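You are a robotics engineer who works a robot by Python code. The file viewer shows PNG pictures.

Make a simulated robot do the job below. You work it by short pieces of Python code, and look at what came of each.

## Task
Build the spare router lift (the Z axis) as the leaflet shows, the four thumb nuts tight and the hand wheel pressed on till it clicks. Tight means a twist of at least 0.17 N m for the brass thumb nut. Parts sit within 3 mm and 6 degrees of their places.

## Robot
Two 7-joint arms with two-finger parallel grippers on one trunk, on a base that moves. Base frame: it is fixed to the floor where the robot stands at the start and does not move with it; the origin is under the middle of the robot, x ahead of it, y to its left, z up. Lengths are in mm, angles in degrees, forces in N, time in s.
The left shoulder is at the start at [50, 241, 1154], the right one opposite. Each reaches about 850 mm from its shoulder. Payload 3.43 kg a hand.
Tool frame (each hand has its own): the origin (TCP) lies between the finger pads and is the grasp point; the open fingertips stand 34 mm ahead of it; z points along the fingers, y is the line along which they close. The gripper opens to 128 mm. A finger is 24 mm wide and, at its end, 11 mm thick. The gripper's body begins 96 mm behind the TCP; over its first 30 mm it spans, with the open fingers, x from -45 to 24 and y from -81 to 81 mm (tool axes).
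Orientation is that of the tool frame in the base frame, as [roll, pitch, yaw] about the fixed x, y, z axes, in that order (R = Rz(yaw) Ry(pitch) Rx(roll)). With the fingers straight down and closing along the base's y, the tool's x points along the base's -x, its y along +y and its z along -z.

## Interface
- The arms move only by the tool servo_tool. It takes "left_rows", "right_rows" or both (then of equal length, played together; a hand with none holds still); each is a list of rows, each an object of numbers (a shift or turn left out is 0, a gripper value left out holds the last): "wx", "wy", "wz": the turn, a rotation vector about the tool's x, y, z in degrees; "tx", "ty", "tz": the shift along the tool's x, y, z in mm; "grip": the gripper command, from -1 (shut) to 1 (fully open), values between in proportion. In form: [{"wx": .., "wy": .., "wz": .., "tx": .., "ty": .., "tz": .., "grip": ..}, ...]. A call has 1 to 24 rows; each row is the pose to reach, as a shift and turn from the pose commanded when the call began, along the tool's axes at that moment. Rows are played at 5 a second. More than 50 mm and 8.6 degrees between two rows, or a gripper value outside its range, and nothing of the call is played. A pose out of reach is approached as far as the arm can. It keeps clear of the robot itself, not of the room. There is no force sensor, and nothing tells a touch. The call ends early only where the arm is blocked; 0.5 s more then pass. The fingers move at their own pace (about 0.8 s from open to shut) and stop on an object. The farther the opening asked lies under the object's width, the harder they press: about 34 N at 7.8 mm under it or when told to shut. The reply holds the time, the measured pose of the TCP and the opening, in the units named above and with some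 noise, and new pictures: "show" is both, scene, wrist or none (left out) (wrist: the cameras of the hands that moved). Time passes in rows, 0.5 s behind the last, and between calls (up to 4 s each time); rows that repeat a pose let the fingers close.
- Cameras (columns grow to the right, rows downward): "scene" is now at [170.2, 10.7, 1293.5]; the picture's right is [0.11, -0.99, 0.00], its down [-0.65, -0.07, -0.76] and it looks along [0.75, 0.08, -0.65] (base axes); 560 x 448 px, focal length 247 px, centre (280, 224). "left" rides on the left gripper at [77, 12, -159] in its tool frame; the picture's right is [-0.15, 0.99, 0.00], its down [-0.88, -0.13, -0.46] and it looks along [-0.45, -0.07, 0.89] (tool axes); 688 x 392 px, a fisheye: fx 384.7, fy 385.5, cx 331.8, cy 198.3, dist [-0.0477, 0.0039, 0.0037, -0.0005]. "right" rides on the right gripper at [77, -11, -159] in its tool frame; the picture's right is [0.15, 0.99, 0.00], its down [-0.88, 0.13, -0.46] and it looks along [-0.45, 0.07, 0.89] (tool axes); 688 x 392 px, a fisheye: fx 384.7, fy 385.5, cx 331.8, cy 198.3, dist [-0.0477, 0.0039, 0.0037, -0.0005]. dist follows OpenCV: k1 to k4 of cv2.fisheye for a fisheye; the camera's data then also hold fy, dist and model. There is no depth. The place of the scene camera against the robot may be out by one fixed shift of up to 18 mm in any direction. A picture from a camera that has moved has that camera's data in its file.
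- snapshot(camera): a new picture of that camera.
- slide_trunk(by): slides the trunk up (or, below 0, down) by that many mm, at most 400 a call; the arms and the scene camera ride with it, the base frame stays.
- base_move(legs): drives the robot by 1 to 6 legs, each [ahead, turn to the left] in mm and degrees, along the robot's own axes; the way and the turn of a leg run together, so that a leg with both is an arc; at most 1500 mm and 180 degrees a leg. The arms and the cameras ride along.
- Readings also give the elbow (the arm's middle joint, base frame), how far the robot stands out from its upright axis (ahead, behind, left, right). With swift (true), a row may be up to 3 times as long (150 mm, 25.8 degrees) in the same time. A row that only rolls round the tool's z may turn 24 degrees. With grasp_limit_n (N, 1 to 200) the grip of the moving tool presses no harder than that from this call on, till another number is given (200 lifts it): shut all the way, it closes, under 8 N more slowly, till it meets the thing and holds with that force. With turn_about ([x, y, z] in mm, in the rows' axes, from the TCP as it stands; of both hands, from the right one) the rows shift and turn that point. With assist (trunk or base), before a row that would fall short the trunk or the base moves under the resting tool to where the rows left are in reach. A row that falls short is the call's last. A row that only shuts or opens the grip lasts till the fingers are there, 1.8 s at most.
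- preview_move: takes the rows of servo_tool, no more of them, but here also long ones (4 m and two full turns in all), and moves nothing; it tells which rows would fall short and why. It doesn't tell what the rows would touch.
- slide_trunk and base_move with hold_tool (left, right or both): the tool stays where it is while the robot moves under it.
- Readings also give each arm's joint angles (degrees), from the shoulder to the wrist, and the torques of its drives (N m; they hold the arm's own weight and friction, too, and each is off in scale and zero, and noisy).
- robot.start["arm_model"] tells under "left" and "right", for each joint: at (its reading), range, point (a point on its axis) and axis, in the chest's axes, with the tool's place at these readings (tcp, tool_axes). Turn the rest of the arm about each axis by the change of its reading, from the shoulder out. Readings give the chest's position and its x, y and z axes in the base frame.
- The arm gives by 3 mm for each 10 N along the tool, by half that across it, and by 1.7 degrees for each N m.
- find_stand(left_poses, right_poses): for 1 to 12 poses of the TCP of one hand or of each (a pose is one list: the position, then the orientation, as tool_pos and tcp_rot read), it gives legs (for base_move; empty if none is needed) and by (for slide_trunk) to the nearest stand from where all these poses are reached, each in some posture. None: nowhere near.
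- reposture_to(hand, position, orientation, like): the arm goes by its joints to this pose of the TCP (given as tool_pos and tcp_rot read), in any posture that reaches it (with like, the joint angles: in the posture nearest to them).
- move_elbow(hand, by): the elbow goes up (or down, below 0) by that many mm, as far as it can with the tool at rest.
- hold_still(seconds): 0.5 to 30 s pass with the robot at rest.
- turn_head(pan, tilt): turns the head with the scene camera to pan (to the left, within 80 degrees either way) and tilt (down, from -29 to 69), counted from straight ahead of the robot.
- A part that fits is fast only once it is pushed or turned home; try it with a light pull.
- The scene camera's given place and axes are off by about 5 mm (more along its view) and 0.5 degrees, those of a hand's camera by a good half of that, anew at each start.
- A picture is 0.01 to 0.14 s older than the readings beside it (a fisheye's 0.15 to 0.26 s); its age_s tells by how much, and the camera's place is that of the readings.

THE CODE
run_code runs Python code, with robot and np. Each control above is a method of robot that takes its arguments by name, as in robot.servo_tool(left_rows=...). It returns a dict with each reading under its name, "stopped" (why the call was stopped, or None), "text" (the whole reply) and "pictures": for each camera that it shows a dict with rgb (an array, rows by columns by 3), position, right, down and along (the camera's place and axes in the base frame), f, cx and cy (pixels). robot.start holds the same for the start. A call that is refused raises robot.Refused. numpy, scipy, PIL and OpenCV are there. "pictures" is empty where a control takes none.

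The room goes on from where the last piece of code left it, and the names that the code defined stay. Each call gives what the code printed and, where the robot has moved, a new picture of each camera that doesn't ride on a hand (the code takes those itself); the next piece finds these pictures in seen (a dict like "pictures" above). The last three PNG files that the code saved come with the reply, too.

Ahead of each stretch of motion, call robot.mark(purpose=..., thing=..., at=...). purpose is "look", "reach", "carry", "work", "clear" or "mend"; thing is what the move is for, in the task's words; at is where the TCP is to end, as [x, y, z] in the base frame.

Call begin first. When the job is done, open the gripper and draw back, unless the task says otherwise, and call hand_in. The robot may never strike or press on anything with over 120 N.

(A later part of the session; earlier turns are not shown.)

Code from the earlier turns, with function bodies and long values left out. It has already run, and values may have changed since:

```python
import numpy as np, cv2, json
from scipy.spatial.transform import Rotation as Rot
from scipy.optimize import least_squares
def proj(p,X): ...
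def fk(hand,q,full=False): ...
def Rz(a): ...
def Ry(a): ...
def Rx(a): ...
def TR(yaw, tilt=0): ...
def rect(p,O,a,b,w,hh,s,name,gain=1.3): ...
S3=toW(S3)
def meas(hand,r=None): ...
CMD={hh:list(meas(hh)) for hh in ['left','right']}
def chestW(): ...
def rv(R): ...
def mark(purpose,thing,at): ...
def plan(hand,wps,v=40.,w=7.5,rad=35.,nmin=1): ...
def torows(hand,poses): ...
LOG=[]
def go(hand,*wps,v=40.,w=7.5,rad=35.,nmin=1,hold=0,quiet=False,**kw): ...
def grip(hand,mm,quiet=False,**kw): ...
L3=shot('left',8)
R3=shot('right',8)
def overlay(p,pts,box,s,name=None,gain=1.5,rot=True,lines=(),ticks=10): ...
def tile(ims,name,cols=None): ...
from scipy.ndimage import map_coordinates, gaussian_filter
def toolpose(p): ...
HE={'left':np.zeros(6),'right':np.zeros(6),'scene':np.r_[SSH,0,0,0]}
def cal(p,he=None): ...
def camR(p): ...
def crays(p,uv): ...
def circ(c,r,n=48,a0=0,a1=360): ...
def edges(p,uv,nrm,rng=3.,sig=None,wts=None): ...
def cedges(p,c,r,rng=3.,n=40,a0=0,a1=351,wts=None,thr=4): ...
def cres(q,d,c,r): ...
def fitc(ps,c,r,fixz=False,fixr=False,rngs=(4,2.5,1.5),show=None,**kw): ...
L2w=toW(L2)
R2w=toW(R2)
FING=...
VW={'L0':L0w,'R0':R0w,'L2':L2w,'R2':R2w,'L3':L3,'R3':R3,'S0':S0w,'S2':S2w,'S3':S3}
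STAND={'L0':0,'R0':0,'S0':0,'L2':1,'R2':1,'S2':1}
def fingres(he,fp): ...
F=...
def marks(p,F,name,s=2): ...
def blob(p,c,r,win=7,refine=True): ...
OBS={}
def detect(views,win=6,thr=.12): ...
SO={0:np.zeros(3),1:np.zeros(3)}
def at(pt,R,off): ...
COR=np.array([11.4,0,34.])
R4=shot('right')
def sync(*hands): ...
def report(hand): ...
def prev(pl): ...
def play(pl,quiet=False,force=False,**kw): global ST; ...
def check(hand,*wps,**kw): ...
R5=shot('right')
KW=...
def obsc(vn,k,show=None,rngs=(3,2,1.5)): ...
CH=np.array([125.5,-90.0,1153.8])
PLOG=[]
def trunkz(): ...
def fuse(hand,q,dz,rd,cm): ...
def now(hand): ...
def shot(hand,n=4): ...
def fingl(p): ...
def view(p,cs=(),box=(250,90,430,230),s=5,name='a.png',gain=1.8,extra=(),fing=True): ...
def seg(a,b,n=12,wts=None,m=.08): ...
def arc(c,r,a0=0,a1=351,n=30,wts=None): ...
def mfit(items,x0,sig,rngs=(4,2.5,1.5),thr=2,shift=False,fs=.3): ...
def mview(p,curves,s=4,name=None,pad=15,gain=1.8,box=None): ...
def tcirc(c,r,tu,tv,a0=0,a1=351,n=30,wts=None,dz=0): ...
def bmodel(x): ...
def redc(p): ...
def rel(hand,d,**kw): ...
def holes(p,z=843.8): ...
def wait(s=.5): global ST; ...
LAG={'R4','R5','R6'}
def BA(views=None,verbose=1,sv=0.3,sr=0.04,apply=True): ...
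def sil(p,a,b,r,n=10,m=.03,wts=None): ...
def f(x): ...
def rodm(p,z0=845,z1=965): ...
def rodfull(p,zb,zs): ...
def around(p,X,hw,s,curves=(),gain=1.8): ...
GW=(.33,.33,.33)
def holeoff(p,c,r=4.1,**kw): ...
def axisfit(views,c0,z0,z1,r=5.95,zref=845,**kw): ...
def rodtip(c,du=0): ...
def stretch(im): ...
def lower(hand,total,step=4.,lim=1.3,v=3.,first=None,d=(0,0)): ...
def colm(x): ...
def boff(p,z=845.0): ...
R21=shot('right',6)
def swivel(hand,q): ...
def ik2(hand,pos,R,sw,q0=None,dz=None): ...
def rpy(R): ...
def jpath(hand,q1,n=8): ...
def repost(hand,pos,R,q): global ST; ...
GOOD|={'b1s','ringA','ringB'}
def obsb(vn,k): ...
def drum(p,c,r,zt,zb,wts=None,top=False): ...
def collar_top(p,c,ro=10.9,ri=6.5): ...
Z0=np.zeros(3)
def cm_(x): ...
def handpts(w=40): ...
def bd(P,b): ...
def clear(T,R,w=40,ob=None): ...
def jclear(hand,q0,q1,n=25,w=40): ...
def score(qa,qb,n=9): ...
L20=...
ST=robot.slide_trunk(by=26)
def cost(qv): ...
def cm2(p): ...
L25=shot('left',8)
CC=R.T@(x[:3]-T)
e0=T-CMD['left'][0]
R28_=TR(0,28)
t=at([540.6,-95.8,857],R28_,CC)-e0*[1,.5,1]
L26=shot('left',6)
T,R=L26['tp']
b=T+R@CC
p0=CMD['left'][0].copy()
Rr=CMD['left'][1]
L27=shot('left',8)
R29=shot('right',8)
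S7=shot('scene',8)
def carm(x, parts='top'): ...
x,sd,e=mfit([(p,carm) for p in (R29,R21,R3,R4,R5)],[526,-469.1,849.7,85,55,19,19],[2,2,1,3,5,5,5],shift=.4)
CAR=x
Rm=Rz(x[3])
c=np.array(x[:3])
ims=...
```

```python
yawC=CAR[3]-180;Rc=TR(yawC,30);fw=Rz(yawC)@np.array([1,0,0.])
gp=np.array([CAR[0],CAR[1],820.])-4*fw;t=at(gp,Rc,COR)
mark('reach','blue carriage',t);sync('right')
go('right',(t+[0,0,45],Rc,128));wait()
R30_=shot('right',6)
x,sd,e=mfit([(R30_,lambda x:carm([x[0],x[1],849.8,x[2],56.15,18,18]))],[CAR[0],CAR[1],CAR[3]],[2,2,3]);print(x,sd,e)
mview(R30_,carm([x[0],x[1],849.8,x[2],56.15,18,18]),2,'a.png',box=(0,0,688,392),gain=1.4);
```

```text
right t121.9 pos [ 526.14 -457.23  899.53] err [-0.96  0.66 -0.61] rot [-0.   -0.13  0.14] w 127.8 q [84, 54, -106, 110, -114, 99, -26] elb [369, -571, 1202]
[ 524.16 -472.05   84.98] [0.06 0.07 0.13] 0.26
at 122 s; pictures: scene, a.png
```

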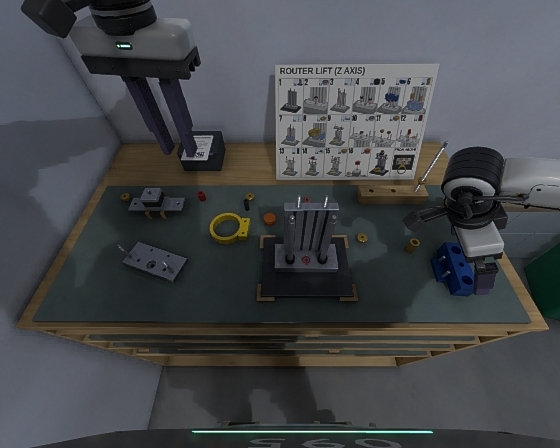

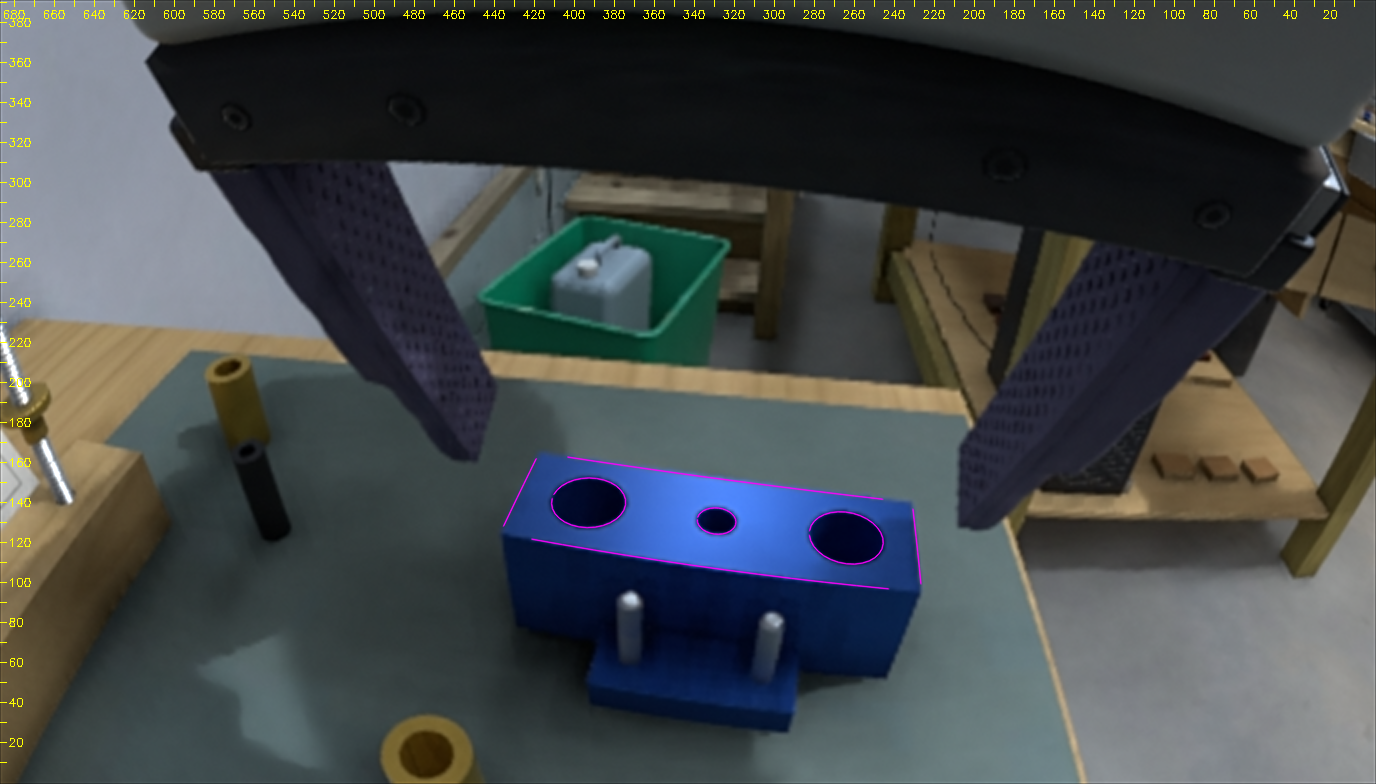

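```python
for hh in ('right','left'):
    A=np.array([np.r_[l[3],l[4],l[5],l[6]] for l in PLOG if l[0]==hh]);print(hh,len(A),'mean',A.mean(0),'sd',A.std(0))
print(PLOG[-1])
VW.update(R30=R30_,R29=R29,L27=L27,L20=L20)
def obs_at(vn,k,c,**kw):
    p=VW[vn];x,e,E=fitc([p],c,F[k][3],fixz=True,rngs=(3,2,1.5),**{**KW.get(k,dict(wts=GW,thr=1)),**kw});OBS[(vn,k)]=proj(cal(p),x[:3]);return x,round(e,2)
for k in ['carA','carB','carC']: print(obs_at('R30',k,np.array(F[k][:3])+[-1.9,-3.1,0]),obs_at('R29',k,F[k][:3]))
for k in ['ringA','ringB','b2']: print(k,obs_at('L27',k,F[k][:3]))
for k in ['plA']: b_=blob(L20,F[k],F[k][3],5);print(b_,proj(cal(L20),np.array(F[k][:3])));OBS[('L20',k)]=b_[0]
for k in ['n4','motB']: b_=blob(L20,F[k],F[k][3],4);print(b_,proj(cal(L20),np.array(F[k][:3])));OBS[('L20',k)]=b_[0]
OBS.pop(('R21','b2'),None);OBS.pop(('L12','b2'),None)
FO={'left':np.zeros(3),'right':np.zeros(3)}
def fingres2(he,a,fo):
    o=[]
    for hh,p in (('left',L3),('right',R3)):
        q=cal(p,he);T,R=q['tp']
        for (sx,sy),uv in FING[hh]: o.append(proj(q,T+R@(np.array([a*sx,63.9*sy,34])+fo[hh]))-uv)
    return np.concatenate(o)
def BA(views=None,verbose=1,sv=0.3,sr=0.04,apply=True,sf=1.5):
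    O={k:v for k,v in OBS.items() if views is None or k[0] in views}
    names=sorted({k for _,k in O});names=[k for k in names if sum(kk==k for _,kk in O)>1];O={k:v for k,v in O.items() if k[1] in names}
    vs=sorted({v for v,_ in O});n=len(names)
    by={v:([names.index(k) for (vv,k) in O if vv==v],np.array([O[(vv,k)] for (vv,k) in O if vv==v]),np.array([.15 if k in GOOD else .4 for (vv,k) in O if vv==v])*(2 if v[0]=='S' else 1)) for v in vs}
    SV=np.array([np.array([sv]*3+[sr]*3)*(5 if v in LAG else 1) for v in vs])
    def un(x): return {'left':x[:6],'right':x[6:12],'scene':x[12:18]},x[18],{0:x[19:22],1:x[22:25]},{'left':x[25:28],'right':x[28:31]},x[31:31+3*n].reshape(n,3),x[31+3*n:].reshape(-1,6)
    def rv_(x,j):
        he,a,so,fo,X,vo=un(x);v=vs[j];Y=X[by[v][0]]
        if v in STAND: s=so[STAND[v]];Y=Y@Rz(s[2]).T+[s[0],s[1],0]
        q=cal(VW[v],he);c=q['position'] if v[0]=='S' else q['tp'][0]
        Y=Y-vo[j,:3]-np.cross(np.radians(vo[j,3:]),Y-c)
        return proj(q,Y)-by[v][1]
    def f(x):
        he,a,so,fo,X,vo=un(x)
        return np.r_[np.concatenate([(rv_(x,j)/by[v][2][:,None]).ravel() for j,v in enumerate(vs)]),fingres2(he,a,fo)/.4,x[:18]/np.array([4,4,5,.3,.3,.3]*2+[15,15,15,.5,.5,.5]),x[19:25]/np.array([2,2,.2]*2),x[25:31]/sf,(vo/SV).ravel()]
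    x0=np.r_[HE['left'],HE['right'],HE['scene'],11.5,SO[0],SO[1],FO['left'],FO['right'],np.array([F[k][:3] for k in names]).ravel(),np.zeros(6*len(vs))]
    o=least_squares(f,x0,loss='soft_l1',f_scale=2,x_scale='jac',max_nfev=10);he,a,so,fo,X,vo=un(o.x)
    if apply:
        HE.update(he);SO.update(so);FO.update(fo)
        for k,x in zip(names,X): F[k][:3]=list(x)
    if verbose:
        print('cost %.1f'%o.cost,'n',len(o.fun)-len(x0),'HE',he,'FO',fo)
        print({v:np.round(vo[j,:3],1).tolist() for j,v in enumerate(vs) if np.linalg.norm(vo[j,:3])>.35})
        print({k:np.round(x,1).tolist() for k,x in zip(names,X)})
BA(apply=False)
```

```text
right 51 mean [ 0.38  0.07  0.08 -0.38  0.17 -0.23  0.02 -0.04 -0.03  0.06 -0.04 -0.1 ] sd [0.67 0.63 0.56 0.7  0.56 0.7  0.05 0.07 0.09 0.06 0.07 0.07]
left 47 mean [ 0.27 -0.17  0.05  0.78 -0.3  -0.18 -0.02  0.    0.01 -0.05  0.01  0.06] sd [0.56 0.57 0.66 0.72 0.82 0.67 0.06 0.09 0.07 0.07 0.08 0.06]
('right', array([  83.5,   54.1, -105.6,  110. , -114.3,   99. ,  -25.7]), np.float64(74.79999999999995), array([ 0.34,  1.17, -0.48]), array([-1.49,  1.07,  0.22]), array([ 0.09, -0.01,  0.13]), array([ 0.08, -0.17,  0.01]))
(array([ 560.07, -475.21,  849.81,   10.6 ]), np.float64(0.09)) (array([ 562.11, -472.23,  849.81,   10.4 ]), np.float64(0.08))
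(array([ 488.11, -469.2 ,  849.53,   10.66]), np.float64(0.07)) (array([ 490.55, -465.99,  849.53,   10.35]), np.float64(0.08))
(array([ 524.15, -472.15,  849.75,    5.43]), np.float64(0.07)) (array([ 526.32, -468.9 ,  849.75,    5.43]), np.float64(0.03))
ringA (array([660.19,  15.39, 830.14,   2.84]), np.float64(0.12))
ringB (array([624.38,  18.22, 830.18,   2.9 ]), np.float64(0.12))
b2 (array([ 742.93, -149.03,  817.62,   10.08]), np.float64(0.11))
(array([48.8 , 37.83]), np.float32(0.58216506)) [45.44 36.79]
(array([ 75.47, 220.39]), np.float32(0.38395435)) [ 73.6  219.85]
(array([ 45.65, 193.59]), np.float32(0.5355883)) [ 43.86 192.87]
cost 87.7 n 374 HE {'left': array([ 5.17, -1.61, -1.64,  0.32, -0.09,  0.09]), 'right': array([-2.9 ,  2.22,  7.73, -0.19, -0.11,  0.31]), 'scene': array([ 7.31, 11.24, -1.29,  0.25, -0.42,  0.29])} FO {'left': array([ 0.43,  0.02, -1.02]), 'right': array([ 0.07,  0.02, -0.14])}
{'L12': [-0.5, -0.3, -0.2], 'L20': [0.2, -1.3, 0.2], 'L27': [-0.0, 0.3, -0.1], 'L3': [0.2, -0.2, 0.3], 'L4': [-0.1, 0.4, -0.0], 'R12': [-0.4, -0.2, -0.3], 'R15': [0.6, -0.2, 0.3], 'R30': [1.7, 1.5, -1.2], 'R4': [-0.7, -0.3, 0.1], 'R7': [0.1, 0.4, 0.1]}
{'b1': [485.2, -273.1, 816.4], 'b1s': [540.3, -131.8, 846.4], 'b2': [742.6, -148.4, 817.7], 'bush1': [585.5, -388.7, 846.0], 'carA': [561.7, -472.4, 849.9], 'carB': [490.2, -466.1, 849.6], 'carC': [525.9, -469.2, 849.8], 'holeL': [541.8, -95.7, 843.7], 'holeR': [541.4, -167.7, 843.7], 'motA': [712.9, 199.0, 839.6], 'motB': [713.8, 315.4, 838.8], 'n1': [613.7, -277.6, 824.0], 'n2': [678.7, -212.4, 824.5], 'n3': [752.4, 12.0, 824.3], 'n4': [754.6, 366.5, 824.2], 'plA': [581.1, 239.0, 821.7], 'plB': [565.0, 193.7, 821.8], 'ringA': [660.2, 16.0, 830.1], 'ringB': [624.2, 18.8, 830.1]}
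at 122 s; pictures: none, as the robot has not moved
```

```python
def BA(views=None,verbose=1,sv=0.35,sr=0.04,apply=True,sf=2.5,nf=30):
    O={k:v for k,v in OBS.items() if views is None or k[0] in views}
    names=sorted({k for _,k in O});names=[k for k in names if sum(kk==k for _,kk in O)>1];O={k:v for k,v in O.items() if k[1] in names}
    vs=sorted({v for v,_ in O});n=len(names)
    by={v:([names.index(k) for (vv,k) in O if vv==v],np.array([O[(vv,k)] for (vv,k) in O if vv==v]),np.array([.15 if k in GOOD else .4 for (vv,k) in O if vv==v])*(2 if v[0]=='S' else 1)) for v in vs}
    SV=np.array([np.array([sv]*3+[sr]*3)*(5 if v in LAG else 1) for v in vs])
    def un(x): return {'left':x[:6],'right':x[6:12],'scene':x[12:18]},x[18],{0:x[19:22],1:x[22:25]},{'left':x[25:28],'right':x[28:31]},x[31:31+3*n].reshape(n,3),x[31+3*n:].reshape(-1,6)
    def rv_(x,j):
        he,a,so,fo,X,vo=un(x);v=vs[j];Y=X[by[v][0]]
        if v in STAND: s=so[STAND[v]];Y=Y@Rz(s[2]).T+[s[0],s[1],0]
        q=cal(VW[v],he);c=q['position'] if v[0]=='S' else q['tp'][0]
        Y=Y-vo[j,:3]-np.cross(np.radians(vo[j,3:]),Y-c)
        return proj(q,Y)-by[v][1]
    rob=lambda r:r/(1+(r/2.5)**2)**.25
    def f(x):
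        he,a,so,fo,X,vo=un(x)
        return np.r_[rob(np.concatenate([(rv_(x,j)/by[v][2][:,None]).ravel() for j,v in enumerate(vs)])),fingres2(he,a,fo)/.4,x[:18]/np.array([4,4,5,.3,.3,.3]*2+[15,15,15,.5,.5,.5]),x[19:25]/np.array([2,2,.2]*2),x[25:31]/sf,(vo/SV).ravel()]
    x0=np.r_[HE['left'],HE['right'],HE['scene'],11.5,SO[0],SO[1],FO['left'],FO['right'],np.array([F[k][:3] for k in names]).ravel(),np.zeros(6*len(vs))]
    o=least_squares(f,x0,method='lm',max_nfev=nf*len(x0),xtol=1e-4,ftol=1e-4);he,a,so,fo,X,vo=un(o.x)
    if apply:
        HE.update(he);SO.update(so);FO.update(fo)
        for k,x in zip(names,X): F[k][:3]=list(x)
    if verbose:
        print('cost %.1f'%o.cost,'n',len(o.fun)-len(x0),'HE',he,'FO',fo)
        print({v:np.round(vo[j],2).tolist() for j,v in enumerate(vs) if np.linalg.norm(vo[j,:3])>.45})
        print({k:np.round(x,1).tolist() for k,x in zip(names,X)})
BA(apply=False,nf=8)
BA([v for v in VW if v[0]=='R'],apply=False,nf=8)
```

```text
cost 46.7 n 374 HE {'left': array([ 5.46, -1.04, -4.3 ,  0.35,  0.09,  0.07]), 'right': array([-2.83,  2.26,  4.53, -0.17,  0.1 ,  0.29]), 'scene': array([ 6.36, 11.53,  1.84,  0.12, -0.42,  0.25])} FO {'left': array([ 1.48,  0.59, -3.8 ]), 'right': array([ 0.83,  0.01, -3.05])}
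{'R12': [-0.28, -0.27, -0.25, -0.0, 0.0, -0.0], 'R4': [-0.42, -0.45, 0.15, -0.03, 0.08, 0.08], 'R5': [0.48, -0.29, -0.17, -0.09, 0.03, 0.05], 'R7': [0.26, 0.3, 0.29, 0.01, -0.0, 0.0]}
{'b1': [483.4, -273.2, 818.9], 'b1s': [539.1, -131.8, 848.2], 'b2': [741.0, -148.3, 819.3], 'bush1': [584.1, -388.9, 848.2], 'carA': [560.3, -472.6, 852.2], 'carB': [488.7, -466.2, 852.2], 'carC': [524.5, -469.4, 852.2], 'holeL': [540.2, -95.7, 845.9], 'holeR': [539.8, -167.8, 845.9], 'motA': [711.3, 199.4, 841.1], 'motB': [711.9, 315.4, 841.0], 'n1': [612.2, -277.7, 826.1], 'n2': [677.1, -212.4, 826.3], 'n3': [750.7, 12.3, 825.9], 'n4': [752.7, 366.5, 826.2], 'plA': [579.2, 239.1, 824.2], 'plB': [563.2, 194.0, 823.9], 'ringA': [658.5, 16.2, 831.9], 'ringB': [622.5, 19.0, 832.0]}
cost 19.4 n 139 HE {'left': array([ 2.67, -1.81, -0.45,  0.13,  0.16,  0.02]), 'right': array([-2.79,  2.48,  4.16, -0.16,  0.1 ,  0.24]), 'scene': array([-0., -0., -0.,  0.,  0.,  0.])} FO {'left': array([-1.04,  0.71,  0.11]), 'right': array([ 0.9 ,  0.25, -3.41])}
{'R12': [-0.3, -0.24, -0.27, -0.0, 0.0, -0.0], 'R4': [-0.33, -0.42, 0.2, -0.03, 0.08, 0.08], 'R5': [0.6, -0.27, -0.13, -0.1, 0.06, 0.05], 'R7': [0.32, 0.3, 0.3, 0.01, 0.0, 0.0]}
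{'b1': [483.4, -273.0, 819.0], 'b1s': [538.9, -131.6, 848.3], 'bush1': [584.1, -388.6, 848.5], 'carA': [560.4, -472.3, 852.6], 'carB': [488.8, -466.0, 852.6], 'carC': [524.5, -469.1, 852.6], 'holeL': [539.9, -95.4, 846.1], 'holeR': [539.6, -167.5, 846.1], 'n1': [612.2, -277.3, 826.2], 'n2': [678.0, -211.8, 825.8], 'plA': [579.3, 241.2, 822.7], 'plB': [562.7, 194.5, 823.8]}
at 122 s; pictures: none, as the robot has not moved
```

```python
BA(verbose=0,nf=8)
ZT=812.1;ZB=845.9;COR=np.array([12.,0,34]);A0=np.array([540.0,-131.75,ZB]);HL=np.array(F['holeL'][:3]);HR=np.array(F['holeR'][:3])
def fingl(p):
    q=cal(p);T,R=q['tp'];w=p['w']/2
    return [proj(q,(np.array([[11.4,sg*w,0],[11.4,sg*w,34],[-11.4,sg*w,34],[-11.4,sg*w,0]])+FO[p['hand']])@R.T+T) for sg in (1,-1)]
x,sd,e=mfit([(p,carm) for p in (R30_,R29,R21,R3)],[524.5,-469.3,852.2,85,56,18,18],[2,2,1,3,5,5,5],shift=.3);print(x,sd,e,mfit.shifts.ravel());CAR=x
x,sd,e=mfit([(p,colm) for p in (L3,L2w,R2w,S3,L27,R29)],[564,582,-83,-182,995],[5]*5,rngs=(3,2,1.5),shift=.4);print(x,sd,e);COL=x
def rodtop(ps,v0,u0=540,zs=995.5):
    def mk(p): return (p,lambda x:sil(p,[x[0]+(x[0]-540)*-.33,x[1]+(x[1]-v0)*-.33,zs-52],[x[0],x[1],zs-3],6.1,14))
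    it=[mk(p) for p in ps];x,sd,e=mfit(it,[u0,v0],[6,6],rngs=(4,2.5,1.5));return x,sd,e,it
ims=[]
for v0 in (-95.7,-167.8):
    x,sd,e,it=rodtop([L27,R29,S7],v0);print(x,sd,e)
    ims+=[around(p,[*x,990],hw,s,m(x)+[arc([*x,1007],3.3),arc([*x,995.5],6)]) for (p,m),hw,s in zip(it,(25,25,20),(5,5,6))]
tile(ims,'a.png',6)
```

```text
[ 524.43 -469.19  852.44   85.     55.98   18.17   17.95] [0.15 0.14 0.28 0.07 0.1  0.1  0.1 ] 0.14 [ 0.06  0.08 -0.06 -0.36 -0.03 -0.02 -0.04  0.02  0.02  0.14 -0.07  0.05]
[ 564.17  581.52  -82.58 -181.82  995.13] [0.19 0.2  0.26 0.29 0.31] 0.26
[540.81 -97.31] [0.15 0.43] 0.25
[ 541.25 -164.26] [0.29 0.43] 0.48
at 122 s; pictures: a.png
```

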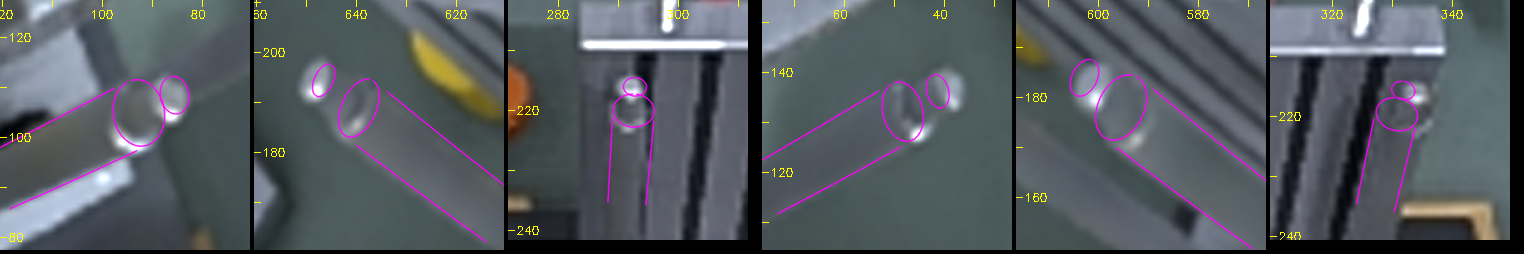

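```python
yawC=CAR[3]-180;Rc=TR(yawC,30);fw=Rz(yawC)@np.array([1,0,0.])
t=at(np.array([CAR[0],CAR[1],822.5])-4*fw,Rc,COR)
mark('reach','blue carriage',t)
go('right',(t+[0.5,0,30],Rc,124),(t+[0.5,0,0],Rc,122),v=20,rad=5)
grip('right',90);wait()
R31=shot('right',6);T,R=R31['tp']
x,sd,e=mfit([(R31,lambda x:carm([x[0],x[1],852.3,x[2],56,18.1,18])[:2]+carm([x[0],x[1],852.3,x[2],56,18.1,18])[4:])],[CAR[0],CAR[1],CAR[3]],[2,2,3]);print(x,sd,e)
CB=R.T@(np.array([x[0],x[1],ZT])-T);CRl=R.T@Rz(x[2]-180);print(CB)
Rp=CRl.T  # tool orientation that sets the carriage square
t=at([540,-131.75,1007+24],Rp,CB);p0=CMD['right'][0].copy()
mark('carry','blue carriage',t)
go('right',(p0+[0,0,70],),([535,-400,1010],TR(-60,30)),([520,-270,1082],TR(-18,30)),(t+[-4,-40,8],Rp),(t,Rp),rad=40);wait()
R32=shot('right',6);L28=shot('left',8);T,R=R32['tp'];b=T+R@CB;print(b,rv(R@CRl))
cv=[arc([540,v0,1007],3.3) for v0 in (-95.7,-167.8)]+[arc([540,v0,995.5],6) for v0 in (-95.7,-167.8)]
mview(R32,cv+carm([b[0],b[1],b[2]+40.2,180,56,18.1,18]),4,'a.png',box=(190,70,470,250),gain=1.6);
```

```text
right t123.6 pos [ 524.92 -457.94  858.12] err [-0.94  0.69  0.17] rot [-0.06  0.11 -0.06] w 122.5 q [79, 52, -107, 107, -118, 95, -24] elb [377, -565, 1182]
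right t124.4 pos [ 525.01 -457.9   858.12] err [-0.84  0.73  0.17] rot [-0.06  0.12  0.01] w 111.7 q [79, 52, -107, 107, -118, 95, -24] elb [377, -565, 1182]
[ 524.49 -468.67   85.05] [0.07 0.06 0.12] 0.2
[13.42  0.38 45.25]
right t129.0 pos [ 526.99 -132.17 1076.27] err [-2.   -0.11 -0.63] rot [-0.01  0.01  0.2 ] w 111.7 q [104, 22, -91, 126, -106, 93, -76] elb [462, -427, 1302]
[ 537.66 -131.91 1030.24] [-0.01  0.1   0.2 ]
at 129 s; pictures: scene, a.png
```

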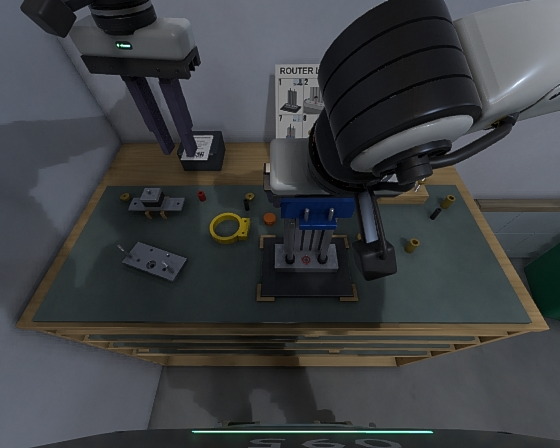

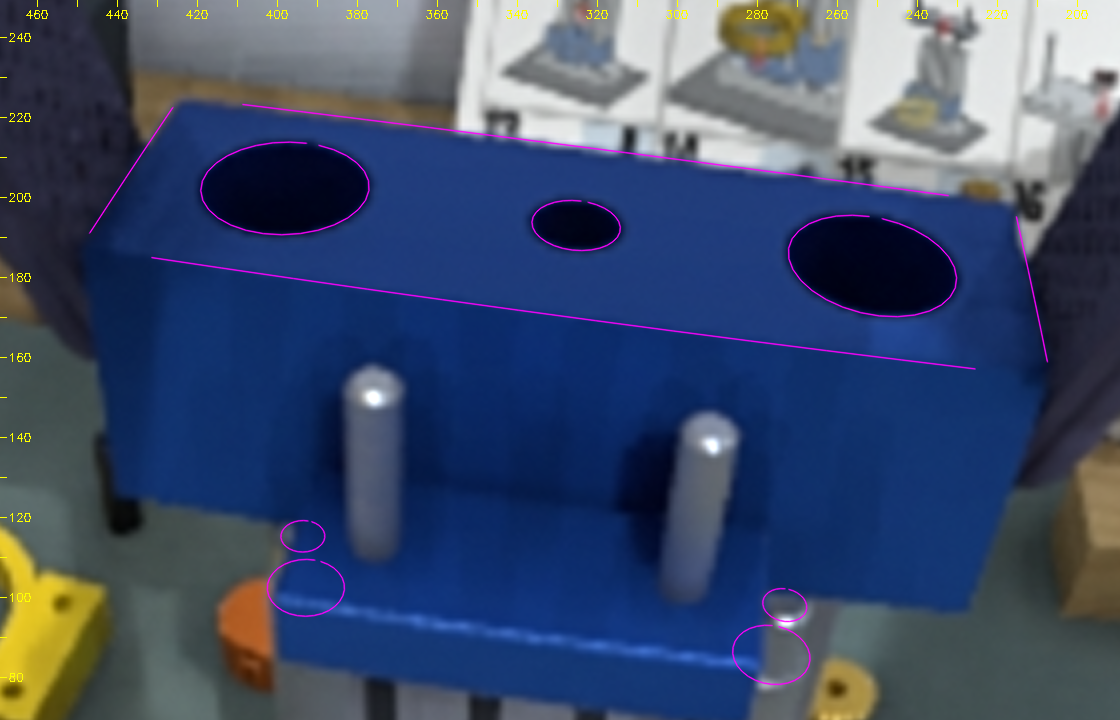

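```python
S8=shot('scene',10)
def rcv(p,c): return [arc([c[0],c[1],1007],3.3),arc([c[0],c[1],995.5],6)]+sil(p,[540,c[1],900],[c[0],c[1],995],6.1)
ims=[]
for p,hw,s in ((L28,22,7),(L27,22,7),(S8,16,9.6),(R29,22,7)):
    for v0 in (-95.7,-167.8): ims.append(around(p,[540,v0,995],hw,s,rcv(p,[540,v0]),1.6))
tile(ims,'a.png',4)
```

```text
at 129 s; pictures: a.png
```

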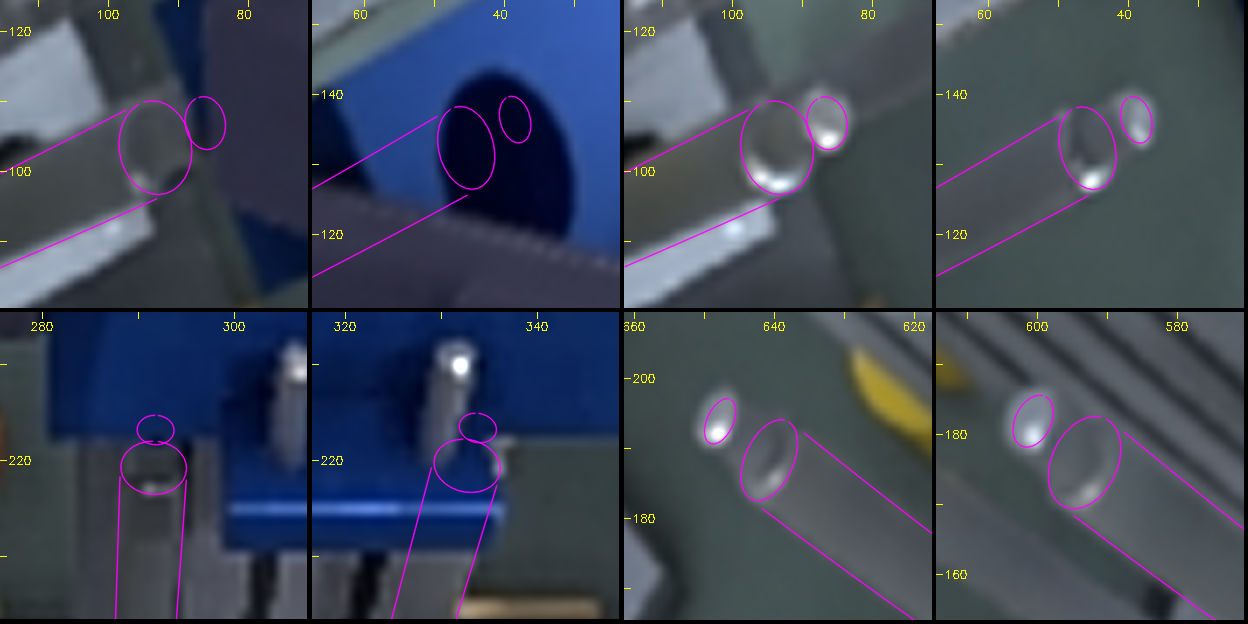

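```python
def partpose(hand,off,Rl=None):
    T,R=now(hand);return T+R@off,(rv(R@Rl) if Rl is not None else None)
def nudge(hand,off,target,Rl=None,via=None,v=6,gain=1.,**kw):
    """move the held point off (tool frame) to target, correcting the measured error; lateral part first"""
    T,R=now(hand);cur=T+R@off;Rc_=CMD[hand][1];pc=CMD[hand][0]+Rc_@off
    Rn=Rc_ if Rl is None else Rot.from_rotvec(-np.radians(rv(R@Rl))).as_matrix()@Rc_
    d=np.array(target,float)-cur;d[:2]*=gain;wps=[]
    if via is not None: wps.append((pc+[d[0],d[1],via]-Rn@off,Rn))
    wps.append((pc+d-Rn@off,Rn));go(hand,*wps,v=v,rad=2,quiet=True,**kw)
    c,r_=partpose(hand,off,Rl);print('part',c,'miss',c-target,'rot',r_,'err',now(hand)[0]-CMD[hand][0]);return c
mark('carry','blue carriage',at([540,-131.75,858],Rp,CB))
nudge('right',CB,[539.8,-131.75,1003],CRl,via=-8,v=10)
c=nudge('right',CB,[539.8,-131.75,987],CRl,via=-2,v=5)
wait();R33=shot('right');T,R=R33['tp'];b=T+R@CB
mview(R33,carm([b[0],b[1],b[2]+40.2,180,56,18.1,18]),3,'a.png',box=(190,70,470,250),gain=1.6);
```

```text
part [ 541.24 -131.18 1003.68] miss [1.44 0.57 0.68] rot [-0.02  0.1  -0.26] err [-0.74  0.45 -0.05]
part [ 541.65 -131.9   995.37] miss [ 1.85 -0.15  8.37] rot [-0.64 -0.98  0.08] err [0.32 0.79 8.12]
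at 133 s; pictures: scene, a.png
```

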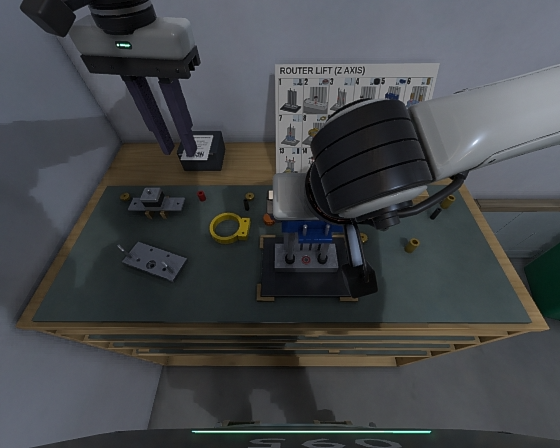

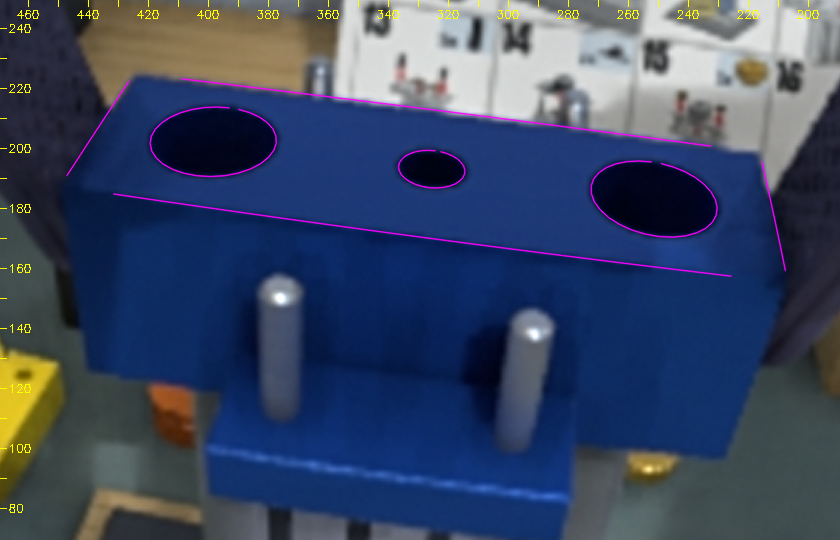

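```python
mark('mend','blue carriage',at([540,-131.75,998],Rp,CB))
p0=CMD['right'][0].copy()
go('right',(p0+[-.8,0,12],),v=6,quiet=True);c,r_=partpose('right',CB,CRl);print(c,r_)
c=nudge('right',CB,[539.5,-131.75,997],CRl,v=2)
wait();R34=shot('right',6);L29=shot('left',8);T,R=R34['tp'];b=T+R@CB;print(b)
def carfull(x):
    Rm=Rz(x[3])@Ry(x[4])@Rx(x[5]);c=np.array(x[:3]);P=lambda a,b_,z:c+Rm@np.array([a,b_,z])
    def ac(cc,r): P_,T_,_=arc(cc,r);return (P_@Rm.T+c,T_@Rm.T,None)
    return [seg(P(18,-52,40.2),P(18,52,40.2)),ac([0,36,40.2],10.45),ac([0,-36,40.2],10.45),ac([0,0,40.2],5.4),seg(P(-18.1,40,0),P(-18.1,55,0),6),seg(P(-18.1,-40,0),P(-18.1,-55,0),6)]
x,sd,e=mfit([(R34,carfull)],[*b,0,0,0],[1,1,1,1,1,1]);print(x,sd,e)
for v0 in (-95.7,-167.8):
    x2,sd,e,it=axisfit([(R34,Z0,905,960),(L29,Z0,880,965)],[540,v0],0,0,zref=995,rngs=(2,1.5,1.2));print(x2,sd,e)
tile([mview(R34,carfull(x),2.5,box=(190,10,470,250),gain=1.6),around(L29,[540,-130,990],60,5,carfull(x)+rcv(L29,[540,-95.7]),1.6)],'a.png')
```

```text
[ 538.55 -132.41  998.95] [0.   0.12 0.19]
part [ 540.17 -131.62  996.73] miss [ 0.67  0.13 -0.27] rot [-0.02  0.06  0.07] err [-0.37 -0.12 -0.34]
[ 540.22 -131.25  997.11]
[ 540.74 -131.21  996.97    0.15   -0.44    0.07] [0.27 0.16 0.18 0.32 0.24 0.24] 0.19
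[540.35 -94.96   0.35   0.6    5.91] [0.34 0.5  0.46 0.72 0.09] 0.13
[ 538.79 -167.1    -0.21    0.12    5.96] [0.91 0.5  1.29 0.71 0.09] 0.08
at 136 s; pictures: scene, a.png
```

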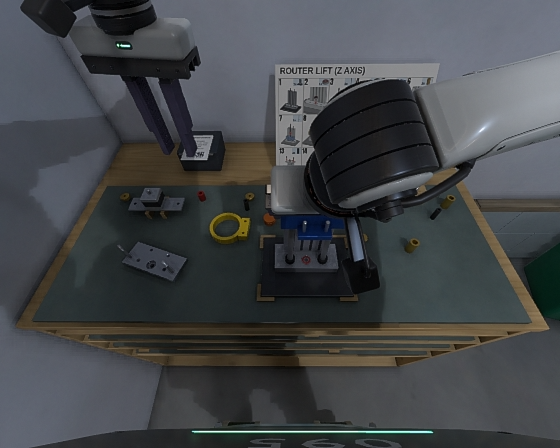

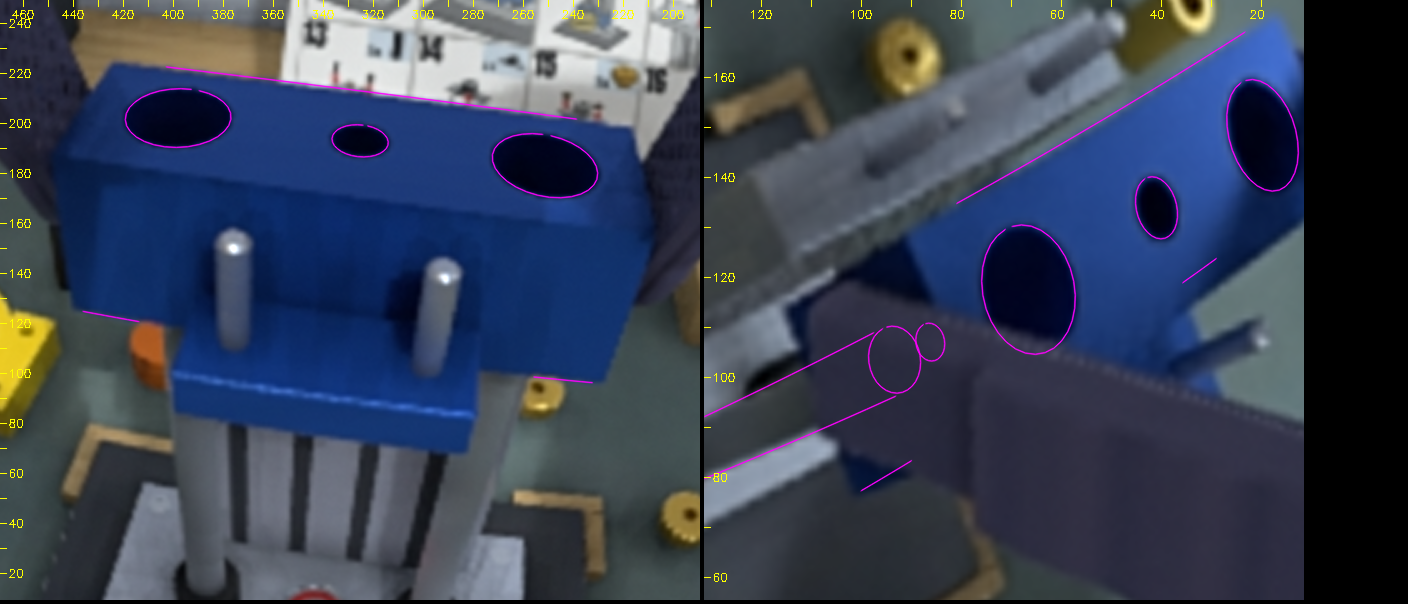

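```python
p0=CMD['right'][0].copy()
go('right',(p0+[-1.5,-.3,0],),nmin=2,quiet=True);print(partpose('right',CB,CRl))
go('right',(CMD['right'][0]+[0,0,-5],),v=2,quiet=True);c,r_=partpose('right',CB,CRl);print(c,r_,now('right')[0]-CMD['right'][0])
```

```text
(array([ 538.59, -132.45,  996.62]), array([-0.02, -0.01,  0.14]))
[ 538.39 -131.97  996.16] [ 0.04 -0.58  0.14] [-1.17 -0.23  3.97]
at 138 s; pictures: scene
```

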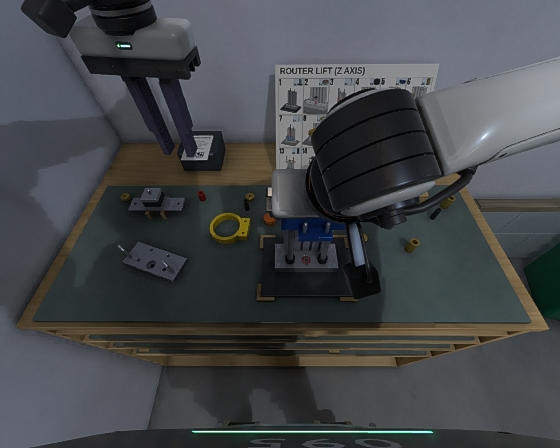

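```python
p0=CMD['right'][0].copy()
go('right',(p0+[0,0,6],),(p0+[.9,.55,6],),v=3,rad=.3,quiet=True);wait();print(partpose('right',CB,CRl))
R35=shot('right',8);L30=shot('left',10);T,R=R35['tp'];b=T+R@CB
def cartop(x): return carfull([x[0],x[1],b[2],x[2],0,0])[:4]
for p in (R35,L30): print(mfit([(p,cartop)],[b[0],b[1],0],[1,1,1]))
for v0,zl in ((-95.7,870),(-167.8,900)):
    x2,sd,e=mfit([(p,lambda x,p=p,za=za,zb=zb:sil(p,[540+(x[0]-540)*(za-846)/150,v0+(x[1]-v0)*(za-846)/150,za],[540+(x[0]-540)*(zb-846)/150,v0+(x[1]-v0)*(zb-846)/150,zb],6.0,20)) for p,za,zb in ((R35,880,958),(L30,zl,965),(L27,960,990))],[540,v0],[3,3],rngs=(2,1.5,1.2));print(x2,sd,e)
```

```text
(array([ 538.77, -132.23,  998.18]), array([0.01, 0.02, 0.18]))
(array([ 538.72, -132.23,    0.17]), array([0.07, 0.06, 0.13]), 0.22)
(array([ 539.02, -132.35,   -0.03]), array([0.07, 0.1 , 0.14]), 0.09)
[541.01 -93.97] [0.12 0.23] 0.31
[ 540.13 -166.34] [0.34 0.21] 0.19
at 139 s; pictures: scene
```

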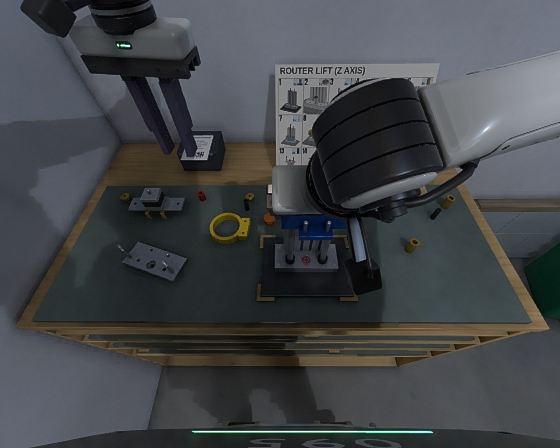

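```python
def strip(p,c,axis,z0,z1,hw=12,s=10,sz=1.5):
    """picture of the vertical plane through c, across 'axis' (0: u, 1: v)"""
    q=cal(p);a=np.zeros(3);a[axis]=1;xs=np.arange(hw,-hw,-1/s);zs=np.arange(z1,z0,-1/sz)
    X=np.array([c[0],c[1],0])+xs[None,:,None]*a+zs[:,None,None]*np.array([0,0,1.]);uv=proj(q,X).astype(np.float32)
    im=stretch(cv2.remap(p['rgb'].astype(np.float32),uv[...,0],uv[...,1],cv2.INTER_CUBIC)).copy()
    d=np.array([c[0],c[1]])-q['position'][:2];k=6.0*np.linalg.norm(d)/abs(d[1-axis])
    for o in (k,-k):
        for y in range(0,im.shape[0],24): cv2.line(im,(int((hw-o)*s),y),(int((hw-o)*s),y+8),(255,0,255),1)
    return im
tile([strip(R35,[540,-95.7],1,850,990),strip(R35,[540,-167.8],1,850,990),strip(R32,[540,-95.7],1,870,1010),strip(R32,[540,-167.8],1,870,1010),strip(L30,[540,-95.7],0,860,1000),strip(L30,[540,-167.8],0,860,1000),strip(L27,[540,-95.7],0,870,1010),strip(L27,[540,-167.8],0,870,1010)],'a.png',4)
```

```text
at 139 s; pictures: a.png
```

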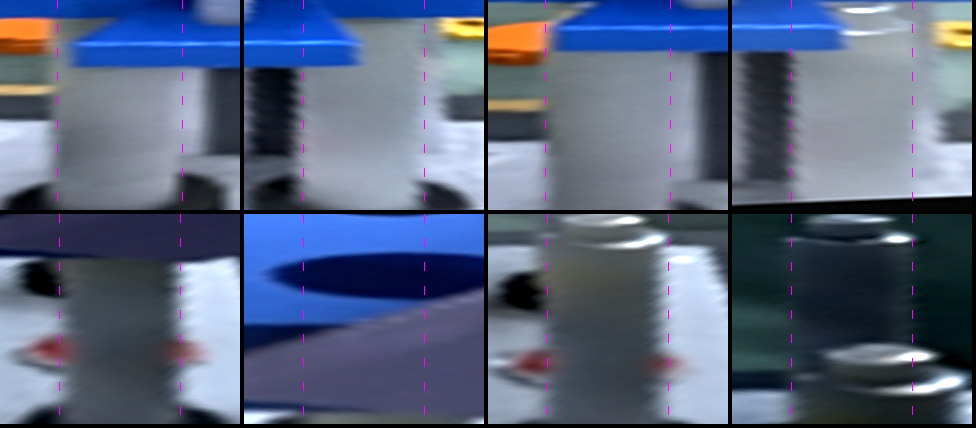

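```python
def fine(hand,off,xy,Rl=None,tol=.35,n=3,dz=0,gain=.8):
    for i in range(n):
        c,r_=partpose(hand,off,Rl);d=np.array(xy,float)-c[:2]
        if np.abs(d).max()<tol: break
        go(hand,(CMD[hand][0]+[d[0]*gain,d[1]*gain,dz],),nmin=1,quiet=True)
    c,r_=partpose(hand,off,Rl);print('fine',i,c,r_);return c
p0=CMD['right'][0].copy()
go('right',(p0+[.7,.6,-1.2],),nmin=2,quiet=True);print(partpose('right',CB,CRl))
c=fine('right',CB,[539.9,-131.45],CRl)
```

```text
(array([ 540.21, -130.57,  996.41]), array([0.03, 0.  , 0.17]))
fine 2 [ 539.74 -132.26  996.16] [0.   0.03 0.12]
at 141 s; pictures: scene
```

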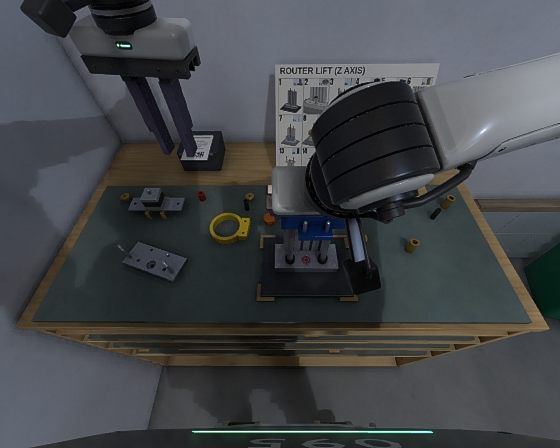

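```python
pq=None;pc=None
for l in [l for l in LOG if l[0]=='right'][-14:]:
    q=np.array(l[6]);T,R=fk('right',q);T=T+CH+[0,0,74.8]
    e=T+R@CB-(l[2]+l[3]@CB)
    print('t%.1f'%l[1],'dcmd',None if pc is None else l[2]-pc,'err',e,'dq',None if pq is None else np.round(q-pq,1));pq=q;pc=l[2]
print(trunkz())
```

```text
t123.6 dcmd None err [-1.19  0.62  0.13] dq None
t124.4 dcmd [0. 0. 0.] err [-1.22  0.62  0.13] dq [ 0.   0.   0.   0.   0.   0.  -0.1]
t129.0 dcmd [  3.13 326.57 218.95] err [-1.89 -0.16 -0.4 ] dq [ 25.2 -30.4  16.1  19.7  11.7  -1.6 -51.5]
t131.0 dcmd [  2.06   0.19 -27.26] err [-0.95  0.48  0.26] dq [-2.7 -0.6 -3.2 -0.1 -4.3 -1.4  1.6]
t132.3 dcmd [ -1.52  -0.64 -16.69] err [0.93 0.25 8.18] dq [-0.8 -0.6 -1.5  0.7 -2.5  0.2  1. ]
t134.1 dcmd [-0.8  0.  12. ] err [-1.4  -0.07  0.01] dq [ 0.3  0.9  1.   0.1  1.7 -0.5 -0.8]
t135.1 dcmd [ 0.85  0.7  -1.97] err [-0.9  -0.17 -0.02] dq [-0.2 -0.2 -0.3 -0.3 -0.4 -0.1  0.1]
t136.3 dcmd [-1.5 -0.3  0. ] err [-0.7  -0.51 -0.03] dq [ 0.   0.1  0.   0.4 -0.1  0.1  0.2]
t137.6 dcmd [ 0.  0. -5.] err [-0.98 -0.33  4.  ] dq [-0.1 -0.1 -0.3  0.5 -0.8  0.1  0.7]
t138.7 dcmd [0.9  0.55 6.  ] err [-1.94 -1.11  0.12] dq [ 0.2  0.2  0.5 -0.5  1.1 -0.1 -0.9]
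t140.1 dcmd [ 0.7  0.6 -1.2] err [-0.9  -0.19 -0.09] dq [-0.2 -0.3 -0.2 -0.4 -0.4 -0.1  0. ]
t140.4 dcmd [-0.25 -0.71  0.  ] err [-1.08  0.37 -0.31] dq [0.  0.  0.  0.  0.1 0.  0. ]
t140.8 dcmd [-0.06 -0.64  0.  ] err [-0.23 -0.   -0.05] dq [ 0.   0.3  0.   0.1 -0.1 -0.1 -0.1]
t141.2 dcmd [-0.48  0.28  0.  ] err [-0.39 -0.68 -0.69] dq [ 0.   0.  -0.1  0.1  0.   0.   0.1]
74.5
at 141 s; pictures: none, as the robot has not moved
```

```python
def prof_edges(p,c,axis,z0,z1,r=6.0,win=1.6):
    q=cal(p);a=np.zeros(3);a[axis]=1;xs=np.arange(-12,12,.05);zs=np.linspace(z0,z1,30)
    X=np.array([c[0],c[1],0])+xs[None,:,None]*a+zs[:,None,None]*np.array([0,0,1.]);uv=proj(q,X).astype(np.float32)
    I=cv2.remap(p['rgb'].astype(np.float32),uv[...,0],uv[...,1],cv2.INTER_CUBIC).mean(0);G=np.linalg.norm(gaussian_filter(I,(5,0),order=(1,0)),axis=1)
    d=np.array([c[0],c[1]])-q['position'][:2];k=r*np.linalg.norm(d)/abs(d[1-axis]);o=[]
    for s in (-k,k):
        m=np.abs(xs-s)<win;i=np.argmax(G*m);o.append((round(xs[i]-s,2),round(float(G[i]*20),1)))
    return o
def carcheck():
    global R35,L30
    wait();R35=shot('right',8);L30=shot('left',10);T,R=R35['tp'];b=T+R@CB;print('fk',b)
    for p in (R35,L30): print(mfit([(p,lambda x:carfull([x[0],x[1],b[2],x[2],0,0])[:4])],[b[0],b[1],0],[1,1,1])[0])
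    print('v L',prof_edges(R35,[540,-95.7],1,900,935),'R',prof_edges(R35,[540,-167.8],1,900,935),'u L',prof_edges(L30,[540,-95.7],0,920,960))
carcheck()
```

```text
fk [ 539.8  -132.54  996.17]
[ 539.77 -132.53    0.17]
[ 540.01 -132.2     0.08]
v L [(np.float64(0.72), 6.9), (np.float64(0.53), 2.3)] R [(np.float64(-0.11), 10.0), (np.float64(0.01), 41.2)] u L [(np.float64(0.26), 53.9), (np.float64(-1.21), 7.2)]
at 142 s; pictures: scene
```

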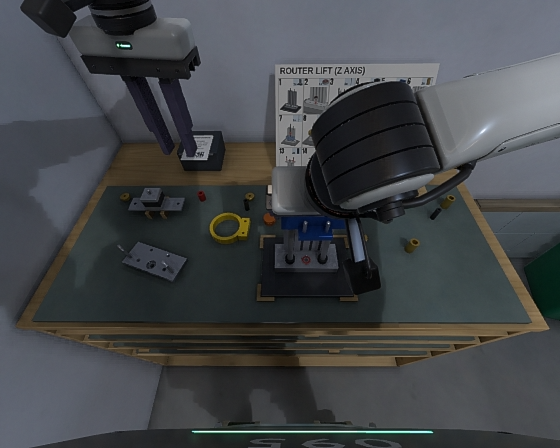

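```python
pc=CMD['right'][0]+CMD['right'][1]@CB;print('cmd part',pc)
d=np.array([540.9-pc[0],-131.45-pc[1],0]);p0=CMD['right'][0].copy()
mark('carry','blue carriage',at([540,-131.75,858],Rp,CB))
go('right',(p0+d+[0,0,3.5],),nmin=2,quiet=True)
go('right',(p0+d+[0,0,-4],),v=2,quiet=True);c,r_=partpose('right',CB,CRl);print(c,r_,now('right')[0]-CMD['right'][0])
```

```text
cmd part [ 540.16 -131.73  996.94]
[ 539.98 -132.19  992.09] [-0.02  0.04  0.11] [-0.63 -0.76 -0.78]
at 144 s; pictures: scene
```

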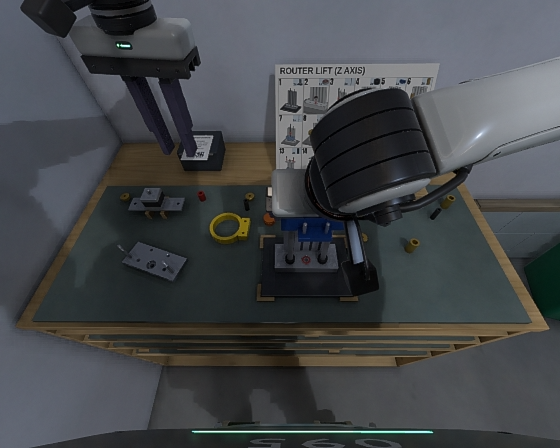

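```python
p0=CMD['right'][0].copy()
go('right',(p0+[-.3,.2,-128],),v=18);print(partpose('right',CB,CRl))
print(lower('right',9,step=3,first=7,lim=.9));print(partpose('right',CB,CRl))
wait();R36=shot('right',6);T,R=R36['tp'];b=T+R@CB
mview(R36,carfull([*b,0,0,0]),2.5,'a.png',box=(170,10,490,310),gain=1.8);
```

```text
right t146.2 pos [ 527.98 -132.94  910.36] err [-1.35 -1.39 -0.42] rot [-0.01  0.27  0.28] w 111.7 q [87, 19, -111, 123, -134, 84, -68] elb [474, -414, 1202]
(array([ 539.03, -132.59,  864.47]), array([ 0.02, -0.05,  0.15]))
down 7.0 z 904.2 err [-0.81 -0.83  0.46] rot [-0.01  0.31  0.31]
down 9.0 z 903.9 err [-1.45 -0.58  2.11] rot [-0.04  0.18  0.29]
True
(array([ 539.  , -131.8 ,  858.02]), array([-0.02, -0.13,  0.15]))
at 149 s; pictures: scene, a.png
```

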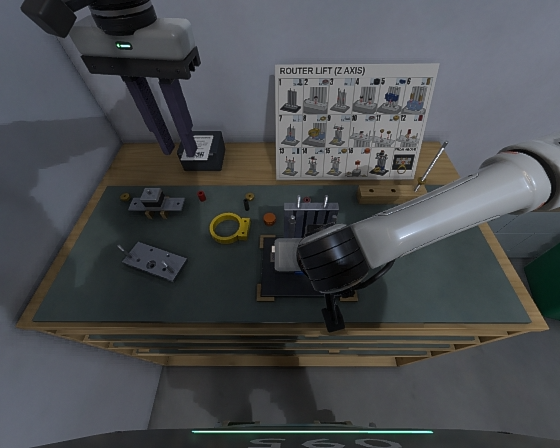

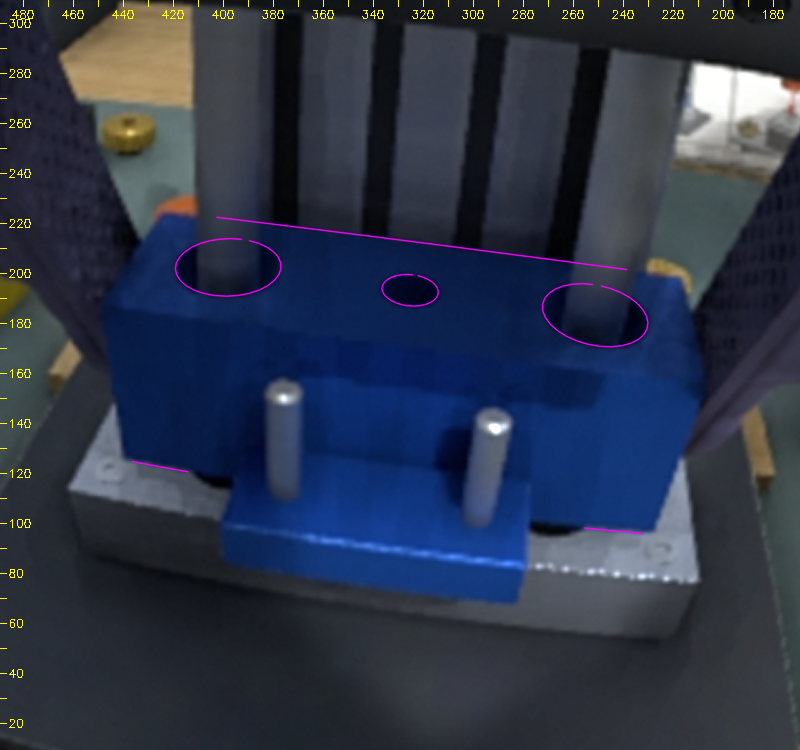

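```python
L31=shot('left',10)
for p in (R36,L31): print(mfit([(p,lambda x:carfull([x[0],x[1],858.0,x[2],0,0])[:4])],[b[0],b[1],0],[1,1,1]))
print('v L',prof_edges(R36,[540,-95.7],1,903,935),'R',prof_edges(R36,[540,-167.8],1,903,935),'u L',prof_edges(L31,[540,-95.7],0,950,990),'u R',prof_edges(L31,[540,-167.8],0,960,990))
tile([around(L31,[540,-120,920],60,5,carfull([*b,0,0,0])[:4]+rcv(L31,[540,-95.7]),1.8)],'a.png')
```

```text
(array([ 539.1 , -131.55,    0.07]), array([0.09, 0.08, 0.2 ]), 0.2)
(array([ 539.22, -132.68,    0.25]), array([0.15, 0.37, 0.26]), 0.27)
v L [(np.float64(-1.6), 13.2), (np.float64(0.5), 38.1)] R [(np.float64(-1.41), 15.7), (np.float64(0.51), 47.5)] u L [(np.float64(-0.14), 22.7), (np.float64(0.29), 17.2)] u R [(np.float64(0.05), 18.7), (np.float64(-0.35), 22.5)]
at 149 s; pictures: a.png
```

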